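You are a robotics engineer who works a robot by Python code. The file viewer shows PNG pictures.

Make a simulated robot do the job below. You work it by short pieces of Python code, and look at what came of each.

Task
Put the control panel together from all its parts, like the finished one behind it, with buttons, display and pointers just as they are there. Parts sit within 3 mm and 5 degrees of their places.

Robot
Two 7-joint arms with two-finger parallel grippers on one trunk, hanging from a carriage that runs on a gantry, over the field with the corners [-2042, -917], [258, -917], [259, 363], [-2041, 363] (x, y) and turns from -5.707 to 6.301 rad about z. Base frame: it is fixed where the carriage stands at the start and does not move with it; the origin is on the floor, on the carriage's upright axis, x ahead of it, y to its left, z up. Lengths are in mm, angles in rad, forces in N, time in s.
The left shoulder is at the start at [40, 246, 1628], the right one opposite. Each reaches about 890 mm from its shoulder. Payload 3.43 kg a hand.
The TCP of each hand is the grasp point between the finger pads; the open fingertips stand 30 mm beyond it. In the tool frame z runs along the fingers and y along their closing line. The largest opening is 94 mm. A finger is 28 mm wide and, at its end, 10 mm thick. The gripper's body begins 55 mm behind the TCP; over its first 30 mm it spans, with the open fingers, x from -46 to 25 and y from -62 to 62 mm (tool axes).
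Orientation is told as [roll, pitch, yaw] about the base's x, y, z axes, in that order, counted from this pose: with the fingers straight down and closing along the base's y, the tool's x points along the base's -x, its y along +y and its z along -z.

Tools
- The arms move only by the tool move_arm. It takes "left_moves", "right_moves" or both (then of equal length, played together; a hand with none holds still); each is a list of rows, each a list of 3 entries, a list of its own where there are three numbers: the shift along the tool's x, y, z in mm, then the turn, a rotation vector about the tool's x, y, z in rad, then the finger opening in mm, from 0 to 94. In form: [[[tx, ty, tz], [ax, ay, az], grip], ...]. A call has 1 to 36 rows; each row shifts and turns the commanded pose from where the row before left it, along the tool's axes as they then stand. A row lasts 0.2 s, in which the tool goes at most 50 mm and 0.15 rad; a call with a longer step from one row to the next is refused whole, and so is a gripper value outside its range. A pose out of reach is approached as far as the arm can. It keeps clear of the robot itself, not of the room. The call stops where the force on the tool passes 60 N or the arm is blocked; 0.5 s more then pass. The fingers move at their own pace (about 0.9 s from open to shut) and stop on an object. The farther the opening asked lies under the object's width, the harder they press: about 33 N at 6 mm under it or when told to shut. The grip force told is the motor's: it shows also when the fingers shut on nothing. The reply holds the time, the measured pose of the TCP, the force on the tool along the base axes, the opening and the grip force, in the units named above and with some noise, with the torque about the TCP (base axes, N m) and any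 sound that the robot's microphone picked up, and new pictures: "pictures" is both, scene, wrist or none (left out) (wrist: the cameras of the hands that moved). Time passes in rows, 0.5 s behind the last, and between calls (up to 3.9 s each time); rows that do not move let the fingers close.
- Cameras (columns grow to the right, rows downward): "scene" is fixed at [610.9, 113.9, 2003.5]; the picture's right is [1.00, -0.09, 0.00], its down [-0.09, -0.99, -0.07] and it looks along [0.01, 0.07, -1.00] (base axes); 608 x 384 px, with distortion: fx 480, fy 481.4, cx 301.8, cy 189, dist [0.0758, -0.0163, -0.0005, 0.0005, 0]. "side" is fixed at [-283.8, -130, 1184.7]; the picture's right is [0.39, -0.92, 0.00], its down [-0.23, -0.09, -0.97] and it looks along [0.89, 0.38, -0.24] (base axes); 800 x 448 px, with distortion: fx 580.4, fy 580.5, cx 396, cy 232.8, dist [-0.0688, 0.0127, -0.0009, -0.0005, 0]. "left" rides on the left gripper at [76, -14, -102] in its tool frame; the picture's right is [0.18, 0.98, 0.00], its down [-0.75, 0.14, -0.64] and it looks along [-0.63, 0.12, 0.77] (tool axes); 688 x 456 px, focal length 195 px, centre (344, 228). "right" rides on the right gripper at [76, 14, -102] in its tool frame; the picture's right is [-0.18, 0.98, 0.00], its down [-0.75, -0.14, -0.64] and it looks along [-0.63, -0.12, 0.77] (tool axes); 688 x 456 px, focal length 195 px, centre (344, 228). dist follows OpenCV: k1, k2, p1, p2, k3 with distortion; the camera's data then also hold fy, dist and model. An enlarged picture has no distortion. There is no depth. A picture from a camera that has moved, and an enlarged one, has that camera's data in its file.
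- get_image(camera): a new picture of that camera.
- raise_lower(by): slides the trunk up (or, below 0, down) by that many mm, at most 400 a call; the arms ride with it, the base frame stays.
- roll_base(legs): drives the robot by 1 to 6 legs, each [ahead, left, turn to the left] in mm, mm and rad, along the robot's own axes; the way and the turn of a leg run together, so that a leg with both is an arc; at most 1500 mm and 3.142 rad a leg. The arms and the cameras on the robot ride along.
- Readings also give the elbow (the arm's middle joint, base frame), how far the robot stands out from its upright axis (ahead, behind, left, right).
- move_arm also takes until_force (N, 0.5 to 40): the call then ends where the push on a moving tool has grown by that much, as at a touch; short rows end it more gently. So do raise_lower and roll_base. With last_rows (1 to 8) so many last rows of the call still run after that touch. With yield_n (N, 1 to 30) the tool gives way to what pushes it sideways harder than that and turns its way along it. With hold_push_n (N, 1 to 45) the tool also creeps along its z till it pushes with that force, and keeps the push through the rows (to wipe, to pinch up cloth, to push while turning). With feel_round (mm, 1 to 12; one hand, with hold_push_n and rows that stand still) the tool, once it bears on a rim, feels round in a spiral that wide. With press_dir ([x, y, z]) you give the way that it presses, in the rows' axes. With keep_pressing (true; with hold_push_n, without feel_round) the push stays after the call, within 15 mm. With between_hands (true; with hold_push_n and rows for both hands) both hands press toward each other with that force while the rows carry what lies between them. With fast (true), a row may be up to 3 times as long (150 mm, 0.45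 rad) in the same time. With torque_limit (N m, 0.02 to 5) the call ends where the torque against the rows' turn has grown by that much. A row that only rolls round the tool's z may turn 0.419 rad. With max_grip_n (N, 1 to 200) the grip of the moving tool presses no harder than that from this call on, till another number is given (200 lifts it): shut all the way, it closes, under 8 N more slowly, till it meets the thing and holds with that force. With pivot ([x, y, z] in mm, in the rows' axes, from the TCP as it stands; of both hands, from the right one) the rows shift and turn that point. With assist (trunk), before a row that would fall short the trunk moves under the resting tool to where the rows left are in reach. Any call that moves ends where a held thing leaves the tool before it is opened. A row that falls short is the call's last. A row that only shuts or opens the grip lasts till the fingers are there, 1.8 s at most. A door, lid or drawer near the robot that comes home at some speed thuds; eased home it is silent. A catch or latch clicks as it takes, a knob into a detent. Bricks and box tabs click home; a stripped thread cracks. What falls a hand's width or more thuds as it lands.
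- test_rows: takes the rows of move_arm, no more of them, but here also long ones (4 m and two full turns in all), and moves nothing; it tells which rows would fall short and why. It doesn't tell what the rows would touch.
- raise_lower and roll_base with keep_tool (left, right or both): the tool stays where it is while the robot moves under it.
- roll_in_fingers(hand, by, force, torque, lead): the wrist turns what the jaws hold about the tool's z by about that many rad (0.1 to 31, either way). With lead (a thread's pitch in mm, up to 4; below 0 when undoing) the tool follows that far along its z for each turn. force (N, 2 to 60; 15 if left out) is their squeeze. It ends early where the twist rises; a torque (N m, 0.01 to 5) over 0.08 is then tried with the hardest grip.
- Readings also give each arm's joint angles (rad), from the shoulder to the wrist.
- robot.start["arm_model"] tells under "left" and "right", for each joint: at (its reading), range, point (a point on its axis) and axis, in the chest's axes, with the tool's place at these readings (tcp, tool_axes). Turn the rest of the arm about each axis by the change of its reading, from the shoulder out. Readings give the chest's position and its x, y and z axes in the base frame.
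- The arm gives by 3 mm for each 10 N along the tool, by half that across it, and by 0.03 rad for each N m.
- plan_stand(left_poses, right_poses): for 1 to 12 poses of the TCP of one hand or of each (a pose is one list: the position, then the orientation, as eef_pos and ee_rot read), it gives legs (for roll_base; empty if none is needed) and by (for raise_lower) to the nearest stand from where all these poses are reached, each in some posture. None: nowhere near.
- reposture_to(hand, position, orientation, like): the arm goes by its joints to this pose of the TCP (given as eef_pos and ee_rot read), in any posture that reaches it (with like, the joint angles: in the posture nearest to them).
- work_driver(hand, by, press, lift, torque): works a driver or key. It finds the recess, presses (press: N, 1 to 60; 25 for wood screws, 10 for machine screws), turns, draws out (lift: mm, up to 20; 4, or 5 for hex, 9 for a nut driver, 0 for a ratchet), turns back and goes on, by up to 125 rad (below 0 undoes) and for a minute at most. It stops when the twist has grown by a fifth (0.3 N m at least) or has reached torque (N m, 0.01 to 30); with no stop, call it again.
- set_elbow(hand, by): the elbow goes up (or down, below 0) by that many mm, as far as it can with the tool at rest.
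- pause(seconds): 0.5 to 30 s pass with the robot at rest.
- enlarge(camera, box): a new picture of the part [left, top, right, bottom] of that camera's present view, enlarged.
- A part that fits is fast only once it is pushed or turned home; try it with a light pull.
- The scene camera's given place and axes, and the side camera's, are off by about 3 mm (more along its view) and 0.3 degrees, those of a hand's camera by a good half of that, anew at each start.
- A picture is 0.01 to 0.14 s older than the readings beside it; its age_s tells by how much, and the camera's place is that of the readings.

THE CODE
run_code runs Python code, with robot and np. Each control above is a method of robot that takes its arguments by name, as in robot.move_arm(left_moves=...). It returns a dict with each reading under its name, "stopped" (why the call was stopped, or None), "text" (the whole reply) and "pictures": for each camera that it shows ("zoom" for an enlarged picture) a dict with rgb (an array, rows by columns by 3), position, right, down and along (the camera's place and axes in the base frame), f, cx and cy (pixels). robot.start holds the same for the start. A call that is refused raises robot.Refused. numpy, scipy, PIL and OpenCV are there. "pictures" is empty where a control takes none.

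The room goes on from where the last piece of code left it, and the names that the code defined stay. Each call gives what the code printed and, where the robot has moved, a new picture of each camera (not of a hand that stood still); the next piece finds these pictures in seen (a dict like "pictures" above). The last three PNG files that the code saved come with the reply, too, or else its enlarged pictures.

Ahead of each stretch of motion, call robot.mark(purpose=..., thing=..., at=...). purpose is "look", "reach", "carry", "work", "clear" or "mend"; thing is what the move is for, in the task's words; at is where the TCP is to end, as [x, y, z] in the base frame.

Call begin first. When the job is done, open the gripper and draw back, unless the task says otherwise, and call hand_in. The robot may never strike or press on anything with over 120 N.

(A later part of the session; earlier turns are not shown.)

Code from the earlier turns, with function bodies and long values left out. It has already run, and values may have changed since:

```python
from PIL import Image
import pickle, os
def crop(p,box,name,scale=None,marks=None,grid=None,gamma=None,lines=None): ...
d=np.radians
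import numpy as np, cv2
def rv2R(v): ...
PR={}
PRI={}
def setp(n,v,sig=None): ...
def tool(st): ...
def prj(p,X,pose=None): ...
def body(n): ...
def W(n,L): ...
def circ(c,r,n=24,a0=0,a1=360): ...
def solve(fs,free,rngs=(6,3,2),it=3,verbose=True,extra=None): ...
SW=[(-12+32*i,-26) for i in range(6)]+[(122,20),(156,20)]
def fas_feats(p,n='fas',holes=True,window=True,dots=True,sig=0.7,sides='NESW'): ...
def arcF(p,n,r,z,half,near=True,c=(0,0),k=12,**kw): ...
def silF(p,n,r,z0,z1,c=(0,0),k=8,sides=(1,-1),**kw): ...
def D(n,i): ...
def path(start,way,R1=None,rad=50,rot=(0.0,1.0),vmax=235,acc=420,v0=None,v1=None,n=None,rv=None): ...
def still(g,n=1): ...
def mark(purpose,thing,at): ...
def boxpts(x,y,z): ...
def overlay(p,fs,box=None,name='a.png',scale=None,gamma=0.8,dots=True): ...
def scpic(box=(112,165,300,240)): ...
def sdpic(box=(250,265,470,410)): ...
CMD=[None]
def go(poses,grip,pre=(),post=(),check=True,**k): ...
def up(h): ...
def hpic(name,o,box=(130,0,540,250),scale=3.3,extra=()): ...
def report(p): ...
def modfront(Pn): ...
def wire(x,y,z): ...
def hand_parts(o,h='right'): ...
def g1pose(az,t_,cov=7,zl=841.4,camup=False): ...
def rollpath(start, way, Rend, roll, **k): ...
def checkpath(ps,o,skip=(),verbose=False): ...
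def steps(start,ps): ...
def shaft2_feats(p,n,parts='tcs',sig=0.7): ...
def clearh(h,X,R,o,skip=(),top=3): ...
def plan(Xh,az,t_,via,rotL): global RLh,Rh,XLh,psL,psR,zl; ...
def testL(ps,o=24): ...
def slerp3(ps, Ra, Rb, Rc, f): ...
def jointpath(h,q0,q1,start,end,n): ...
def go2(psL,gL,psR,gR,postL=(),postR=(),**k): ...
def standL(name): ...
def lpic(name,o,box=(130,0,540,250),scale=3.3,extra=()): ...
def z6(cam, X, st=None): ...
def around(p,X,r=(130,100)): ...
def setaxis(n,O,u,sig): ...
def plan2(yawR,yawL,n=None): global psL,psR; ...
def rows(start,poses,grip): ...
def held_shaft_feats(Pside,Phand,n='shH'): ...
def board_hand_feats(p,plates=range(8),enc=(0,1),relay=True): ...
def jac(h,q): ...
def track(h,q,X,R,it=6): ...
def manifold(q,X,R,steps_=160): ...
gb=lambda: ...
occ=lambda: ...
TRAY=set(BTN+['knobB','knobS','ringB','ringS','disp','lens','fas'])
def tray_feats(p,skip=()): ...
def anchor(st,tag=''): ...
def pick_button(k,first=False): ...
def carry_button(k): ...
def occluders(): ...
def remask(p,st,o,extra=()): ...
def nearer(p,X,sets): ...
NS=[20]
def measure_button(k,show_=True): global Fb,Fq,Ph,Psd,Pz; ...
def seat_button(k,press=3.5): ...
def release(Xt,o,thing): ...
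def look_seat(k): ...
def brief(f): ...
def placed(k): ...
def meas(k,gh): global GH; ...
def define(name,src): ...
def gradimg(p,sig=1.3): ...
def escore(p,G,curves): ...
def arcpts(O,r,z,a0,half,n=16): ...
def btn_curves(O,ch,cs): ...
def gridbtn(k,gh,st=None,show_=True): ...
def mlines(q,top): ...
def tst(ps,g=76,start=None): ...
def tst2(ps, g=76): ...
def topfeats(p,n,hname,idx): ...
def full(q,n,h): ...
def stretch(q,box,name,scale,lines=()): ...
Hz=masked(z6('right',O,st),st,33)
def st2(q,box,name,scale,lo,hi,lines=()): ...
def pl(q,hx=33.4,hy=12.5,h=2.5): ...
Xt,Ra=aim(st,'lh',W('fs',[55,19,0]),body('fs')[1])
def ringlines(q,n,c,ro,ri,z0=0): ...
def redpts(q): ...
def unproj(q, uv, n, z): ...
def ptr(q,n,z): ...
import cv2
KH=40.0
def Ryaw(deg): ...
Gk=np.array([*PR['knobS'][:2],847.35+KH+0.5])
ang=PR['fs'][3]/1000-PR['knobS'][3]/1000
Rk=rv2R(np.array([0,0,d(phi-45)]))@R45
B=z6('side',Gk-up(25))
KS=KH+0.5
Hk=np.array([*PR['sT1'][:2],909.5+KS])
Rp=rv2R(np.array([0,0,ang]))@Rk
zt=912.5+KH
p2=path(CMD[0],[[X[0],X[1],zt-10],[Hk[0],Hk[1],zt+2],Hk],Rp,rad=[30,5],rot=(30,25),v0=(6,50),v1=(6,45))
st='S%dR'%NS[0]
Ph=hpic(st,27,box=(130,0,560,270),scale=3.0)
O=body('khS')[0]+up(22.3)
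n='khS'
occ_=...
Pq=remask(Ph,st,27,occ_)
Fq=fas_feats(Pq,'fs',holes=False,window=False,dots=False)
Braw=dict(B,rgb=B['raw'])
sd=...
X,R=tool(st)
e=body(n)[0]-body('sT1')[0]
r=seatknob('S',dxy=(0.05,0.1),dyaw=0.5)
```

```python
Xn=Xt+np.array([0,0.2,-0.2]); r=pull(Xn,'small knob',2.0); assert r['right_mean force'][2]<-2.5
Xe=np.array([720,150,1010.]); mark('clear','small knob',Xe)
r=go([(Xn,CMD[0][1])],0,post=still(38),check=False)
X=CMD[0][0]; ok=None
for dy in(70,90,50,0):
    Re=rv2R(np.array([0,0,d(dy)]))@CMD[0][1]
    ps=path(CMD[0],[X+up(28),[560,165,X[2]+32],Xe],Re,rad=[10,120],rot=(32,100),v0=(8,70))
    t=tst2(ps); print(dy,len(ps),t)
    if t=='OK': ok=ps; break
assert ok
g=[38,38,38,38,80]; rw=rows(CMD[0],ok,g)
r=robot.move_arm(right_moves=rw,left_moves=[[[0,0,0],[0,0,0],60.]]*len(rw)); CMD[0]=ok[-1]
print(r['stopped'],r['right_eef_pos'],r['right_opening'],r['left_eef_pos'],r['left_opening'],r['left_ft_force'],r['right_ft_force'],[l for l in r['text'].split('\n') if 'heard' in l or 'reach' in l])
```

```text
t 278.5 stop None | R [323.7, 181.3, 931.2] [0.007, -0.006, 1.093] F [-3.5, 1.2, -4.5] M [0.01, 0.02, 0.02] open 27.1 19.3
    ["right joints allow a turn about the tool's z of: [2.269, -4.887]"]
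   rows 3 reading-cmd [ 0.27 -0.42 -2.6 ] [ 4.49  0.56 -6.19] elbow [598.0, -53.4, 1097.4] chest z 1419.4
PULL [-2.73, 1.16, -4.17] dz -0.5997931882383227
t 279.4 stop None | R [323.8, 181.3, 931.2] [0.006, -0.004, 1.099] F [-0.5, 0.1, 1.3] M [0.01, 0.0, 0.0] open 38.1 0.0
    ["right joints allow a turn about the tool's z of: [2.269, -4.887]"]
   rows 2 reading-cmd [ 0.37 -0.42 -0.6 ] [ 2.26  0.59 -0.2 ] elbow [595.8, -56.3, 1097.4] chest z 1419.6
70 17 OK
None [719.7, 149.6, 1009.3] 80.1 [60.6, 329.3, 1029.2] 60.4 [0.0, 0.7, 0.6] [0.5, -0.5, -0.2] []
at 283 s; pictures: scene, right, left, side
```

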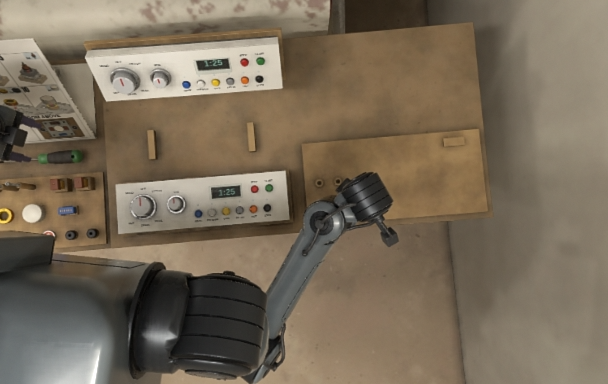

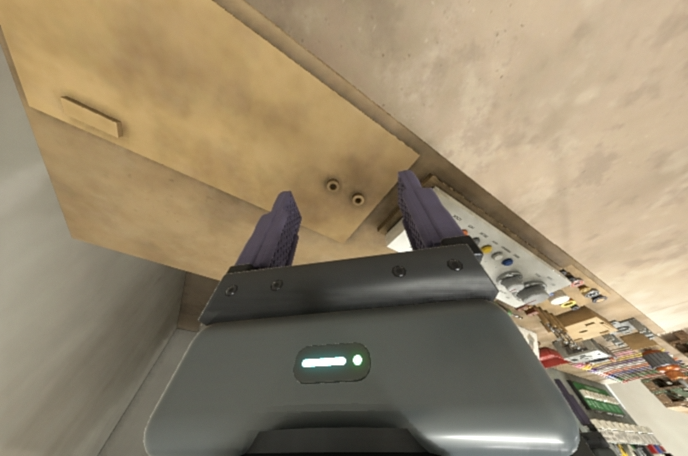

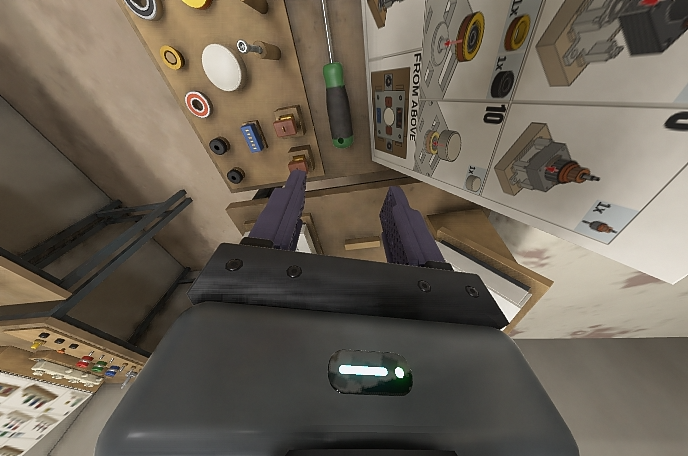

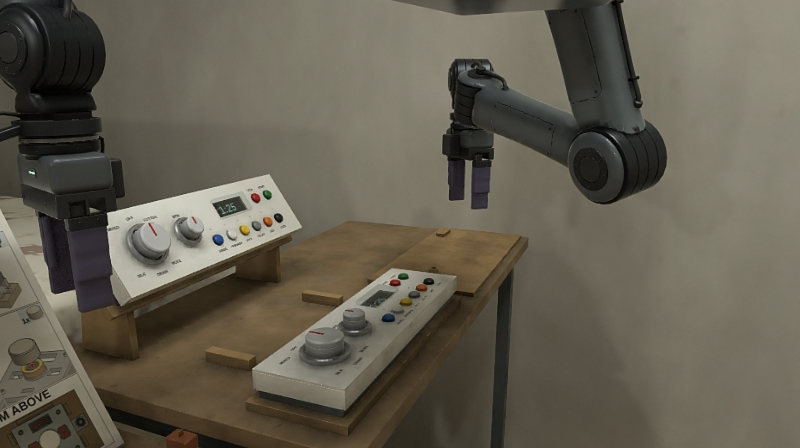

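```python
Pc=scpic(); Pm=scpic((80,30,290,110))
def rectify(q,n,z,s=3.4):
    xs=np.arange(-205,205,1/s); ys=np.arange(63,-63,-1/s); g=np.stack(np.meshgrid(xs,ys),-1).reshape(-1,2)
    uv=prj(q,W(n,np.c_[g,np.full(len(g),z)])).reshape(len(ys),len(xs),2).astype(np.float32)
    return cv2.remap(q.get('raw',q['rgb']),uv[...,0],uv[...,1],cv2.INTER_CUBIC)
Image.fromarray(np.vstack([rectify(Pm,'mod',3),rectify(Pc,'fs',3)])).save('cmp.png')
C=z6('scene',W('fs',[-100,0,20])); A=z6('side',W('fs',[-105,0,15]))
ptr(C,'fs',25.6); ptr(A,'fs',25.6)
for w_,c in(('B',-135),('S',-60)):
    n='kf'+w_; R0={'B':21.85,'S':13.9}[w_]; setp(n,[*W('fs',[c,0,3.2]),0,0,0],[1,1,1,0.01,20,20])
    fs=arcF(C,n,R0-1.7,22,180,k=30,thr=1.2)+arcF(A,n,R0-1.7,22,50,near=False,k=14,thr=1.2)+silF(A,n,R0,9,18,k=8,thr=1.2)
    solve(fs,[n],(4,3,2),2,verbose=False); print('knob',w_,'off',body(n)[0]-W('fs',[c,0,3.2]),'tilt mrad',PR[n][4:])
    n='rf'+w_; R1={'B':29.85,'S':21.85}[w_]; setp(n,[*W('fs',[c,0,0]),0,0,0],[1,1,0.5,0.01,5,5])
    fs=arcF(C,n,R1,6.5,80,near=False,k=20,thr=1.2)+silF(A,n,R1,1.5,5.5,k=6,thr=1.2)+arcF(A,n,R1,0.8,50,k=14,thr=1.2)
    solve(fs,[n],(4,3,2),2,verbose=False); print('ring',w_,'off',body(n)[0]-W('fs',[c,0,0]))
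Pd=sdpic(); setp('ff',PR['fs'].copy(),[1,1,1,3,5,5])
solve(fas_feats(Pc,'ff',holes=False)+fas_feats(Pd,'ff',holes=False,window=False,dots=False)+fas_skirt(Pd,'ff'),['ff'],(4,3,2),2)
crop(Pd,[0,0,Pd['rgb'].shape[1],1000],'s1.png',scale=0.9,gamma=0.8)
```

```text
scene centre [-135.24   10.71] len 18.809791302793776 dir from +y (deg, ccw) 0.32
scene centre [-60.2    6.64] len 10.919857797002889 dir from +y (deg, ccw) -0.6
side centre [-59.95   6.83] len 10.602947947747523 dir from +y (deg, ccw) 0.92
side centre [-135.07   10.85] len 18.803681708787238 dir from +y (deg, ccw) 0.44
knob B off [-1.35 -0.51  0.84] tilt mrad [-16.93  23.28]
ring B off [ 0.68  0.28 -0.32]
knob S off [-1.5  -0.67  0.69] tilt mrad [-15.01  19.66]
ring S off [ 0.85 -0.1  -0.42]
n 303 median |r| 0.36 prior 0.0
  ff [383.27 182.21 888.46   1.56  -0.52   0.18] +- [0.03 0.03 0.02 0.21 0.44 0.13]
at 283 s; pictures: cmp.png, s1.png
```

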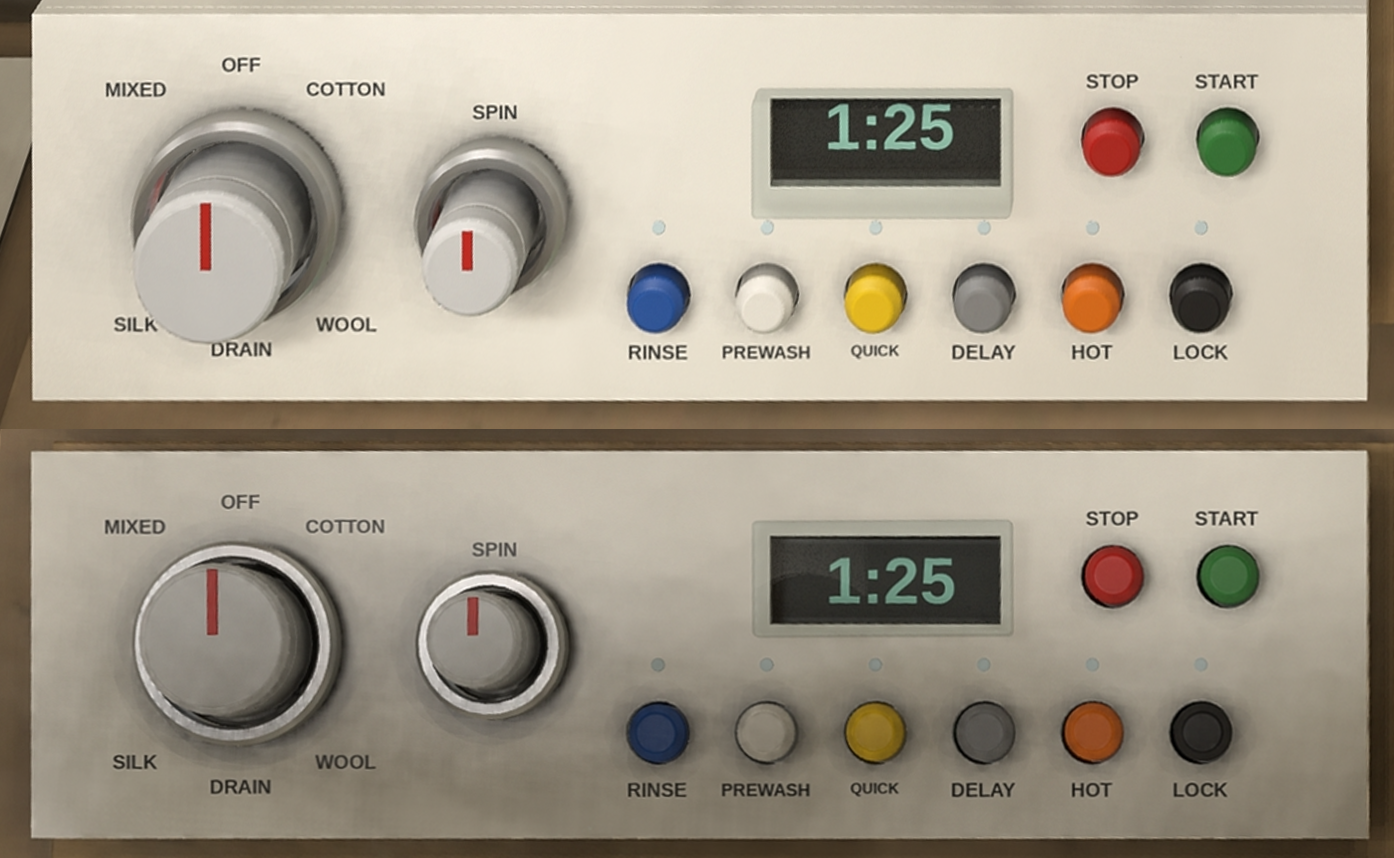

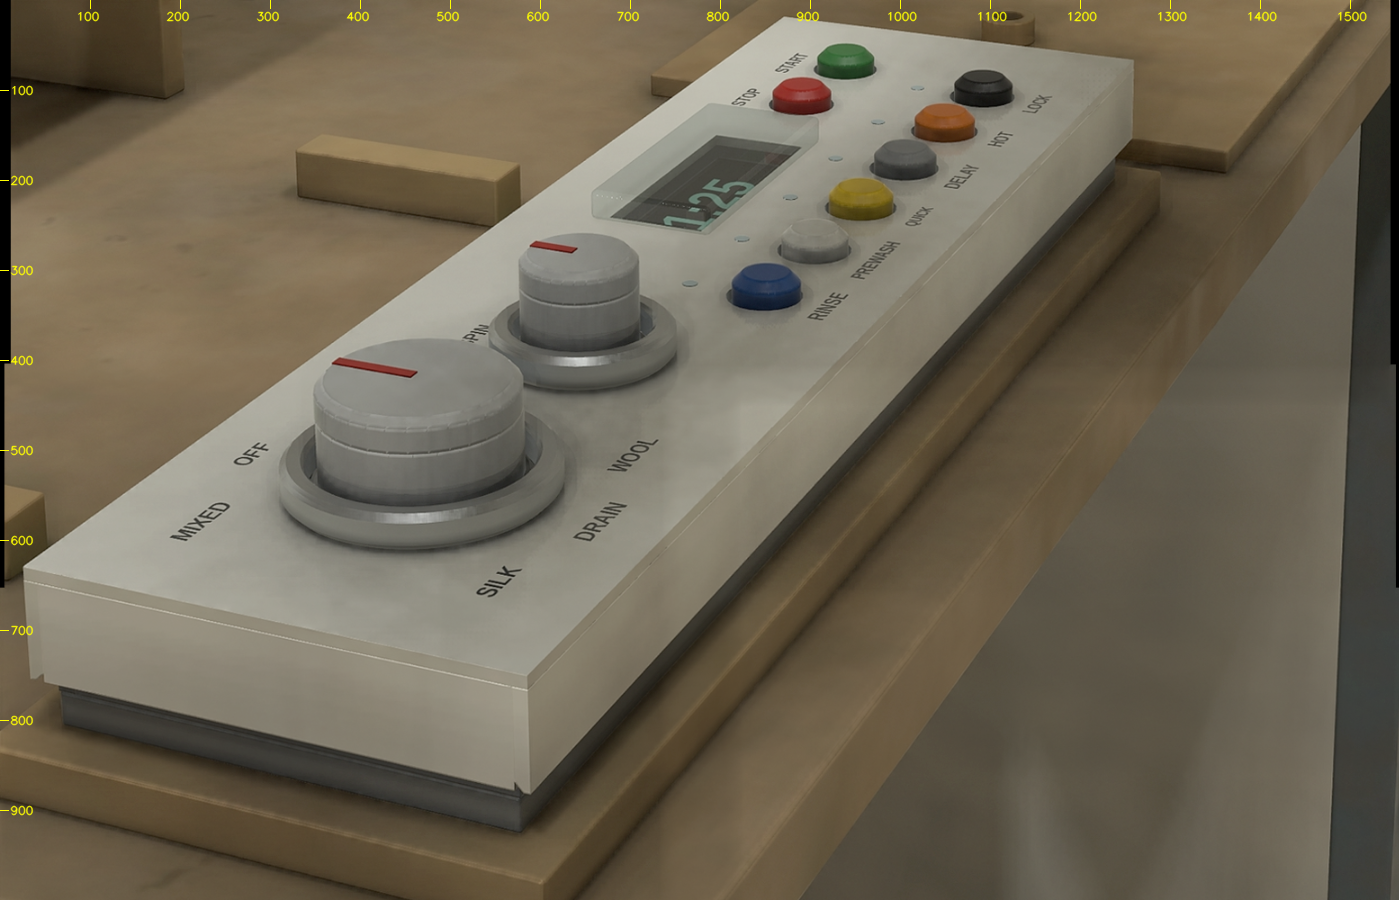

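```python
a=robot.start['pictures']['scene']['rgb']; b=robot.get_image(camera='scene'); b=b['pictures']['scene']['rgb'] if 'pictures' in b else b['rgb']
im=np.vstack([a[10:260,:520],b[10:260,:520]]); Image.fromarray(im).resize((1300,1250),Image.BICUBIC).save('diff.png')
```

```text
at 283 s; pictures: diff.png
```

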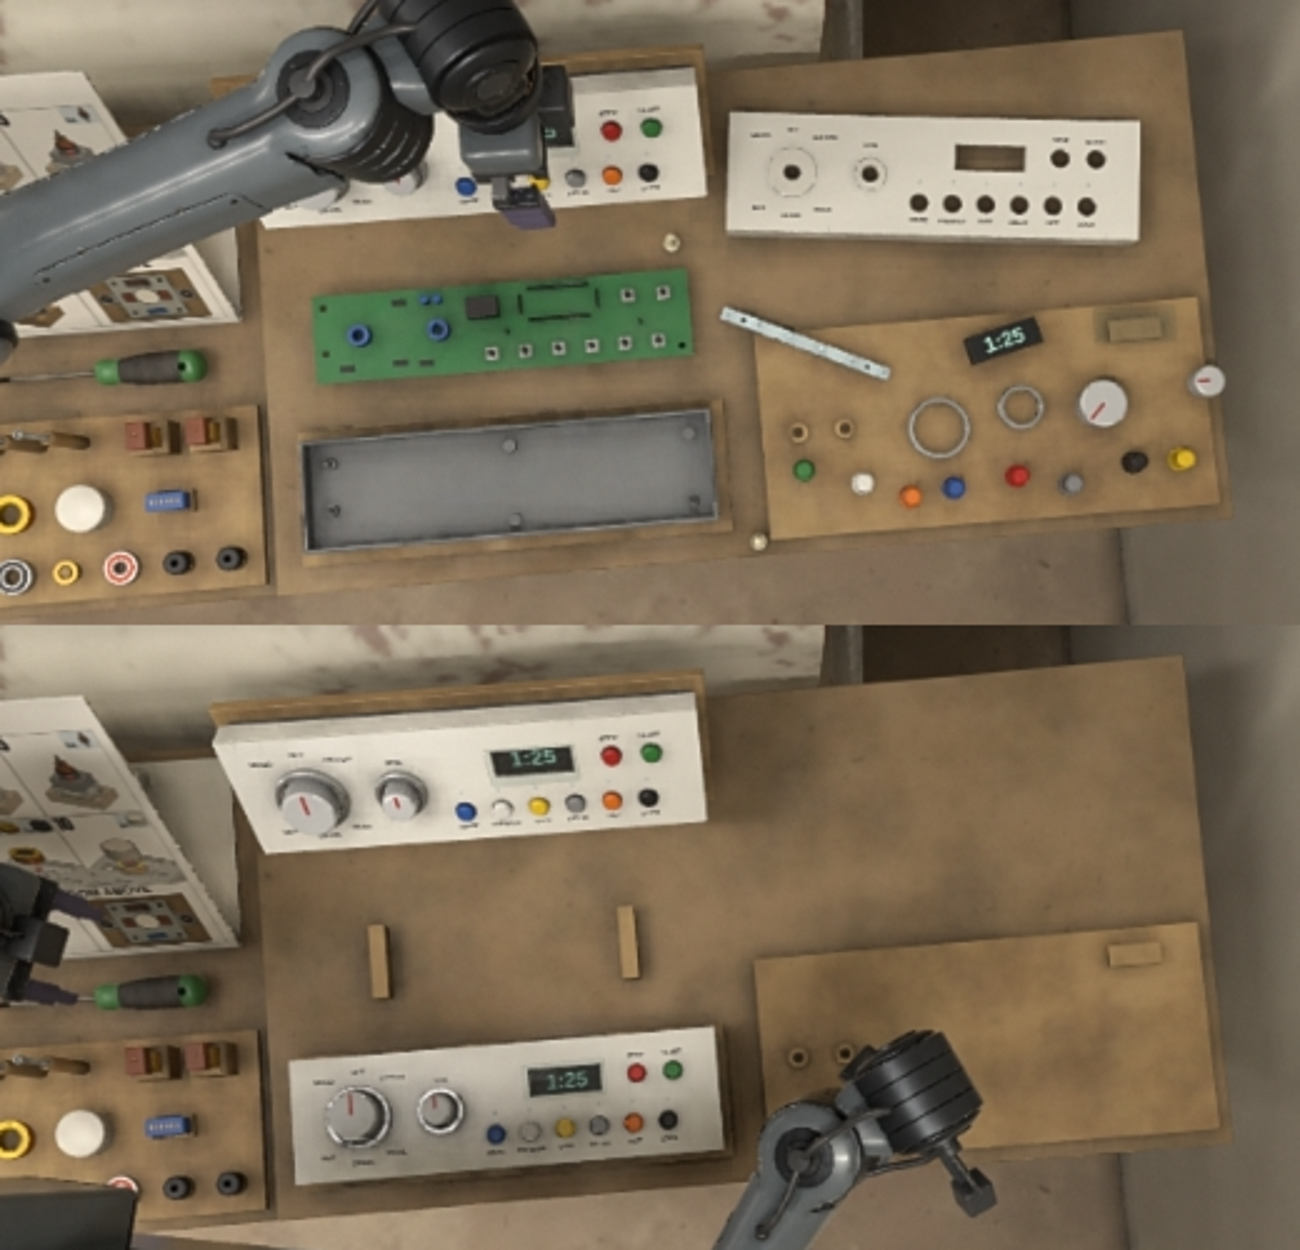

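Request:
hand_in()

```text
Handed in.
```

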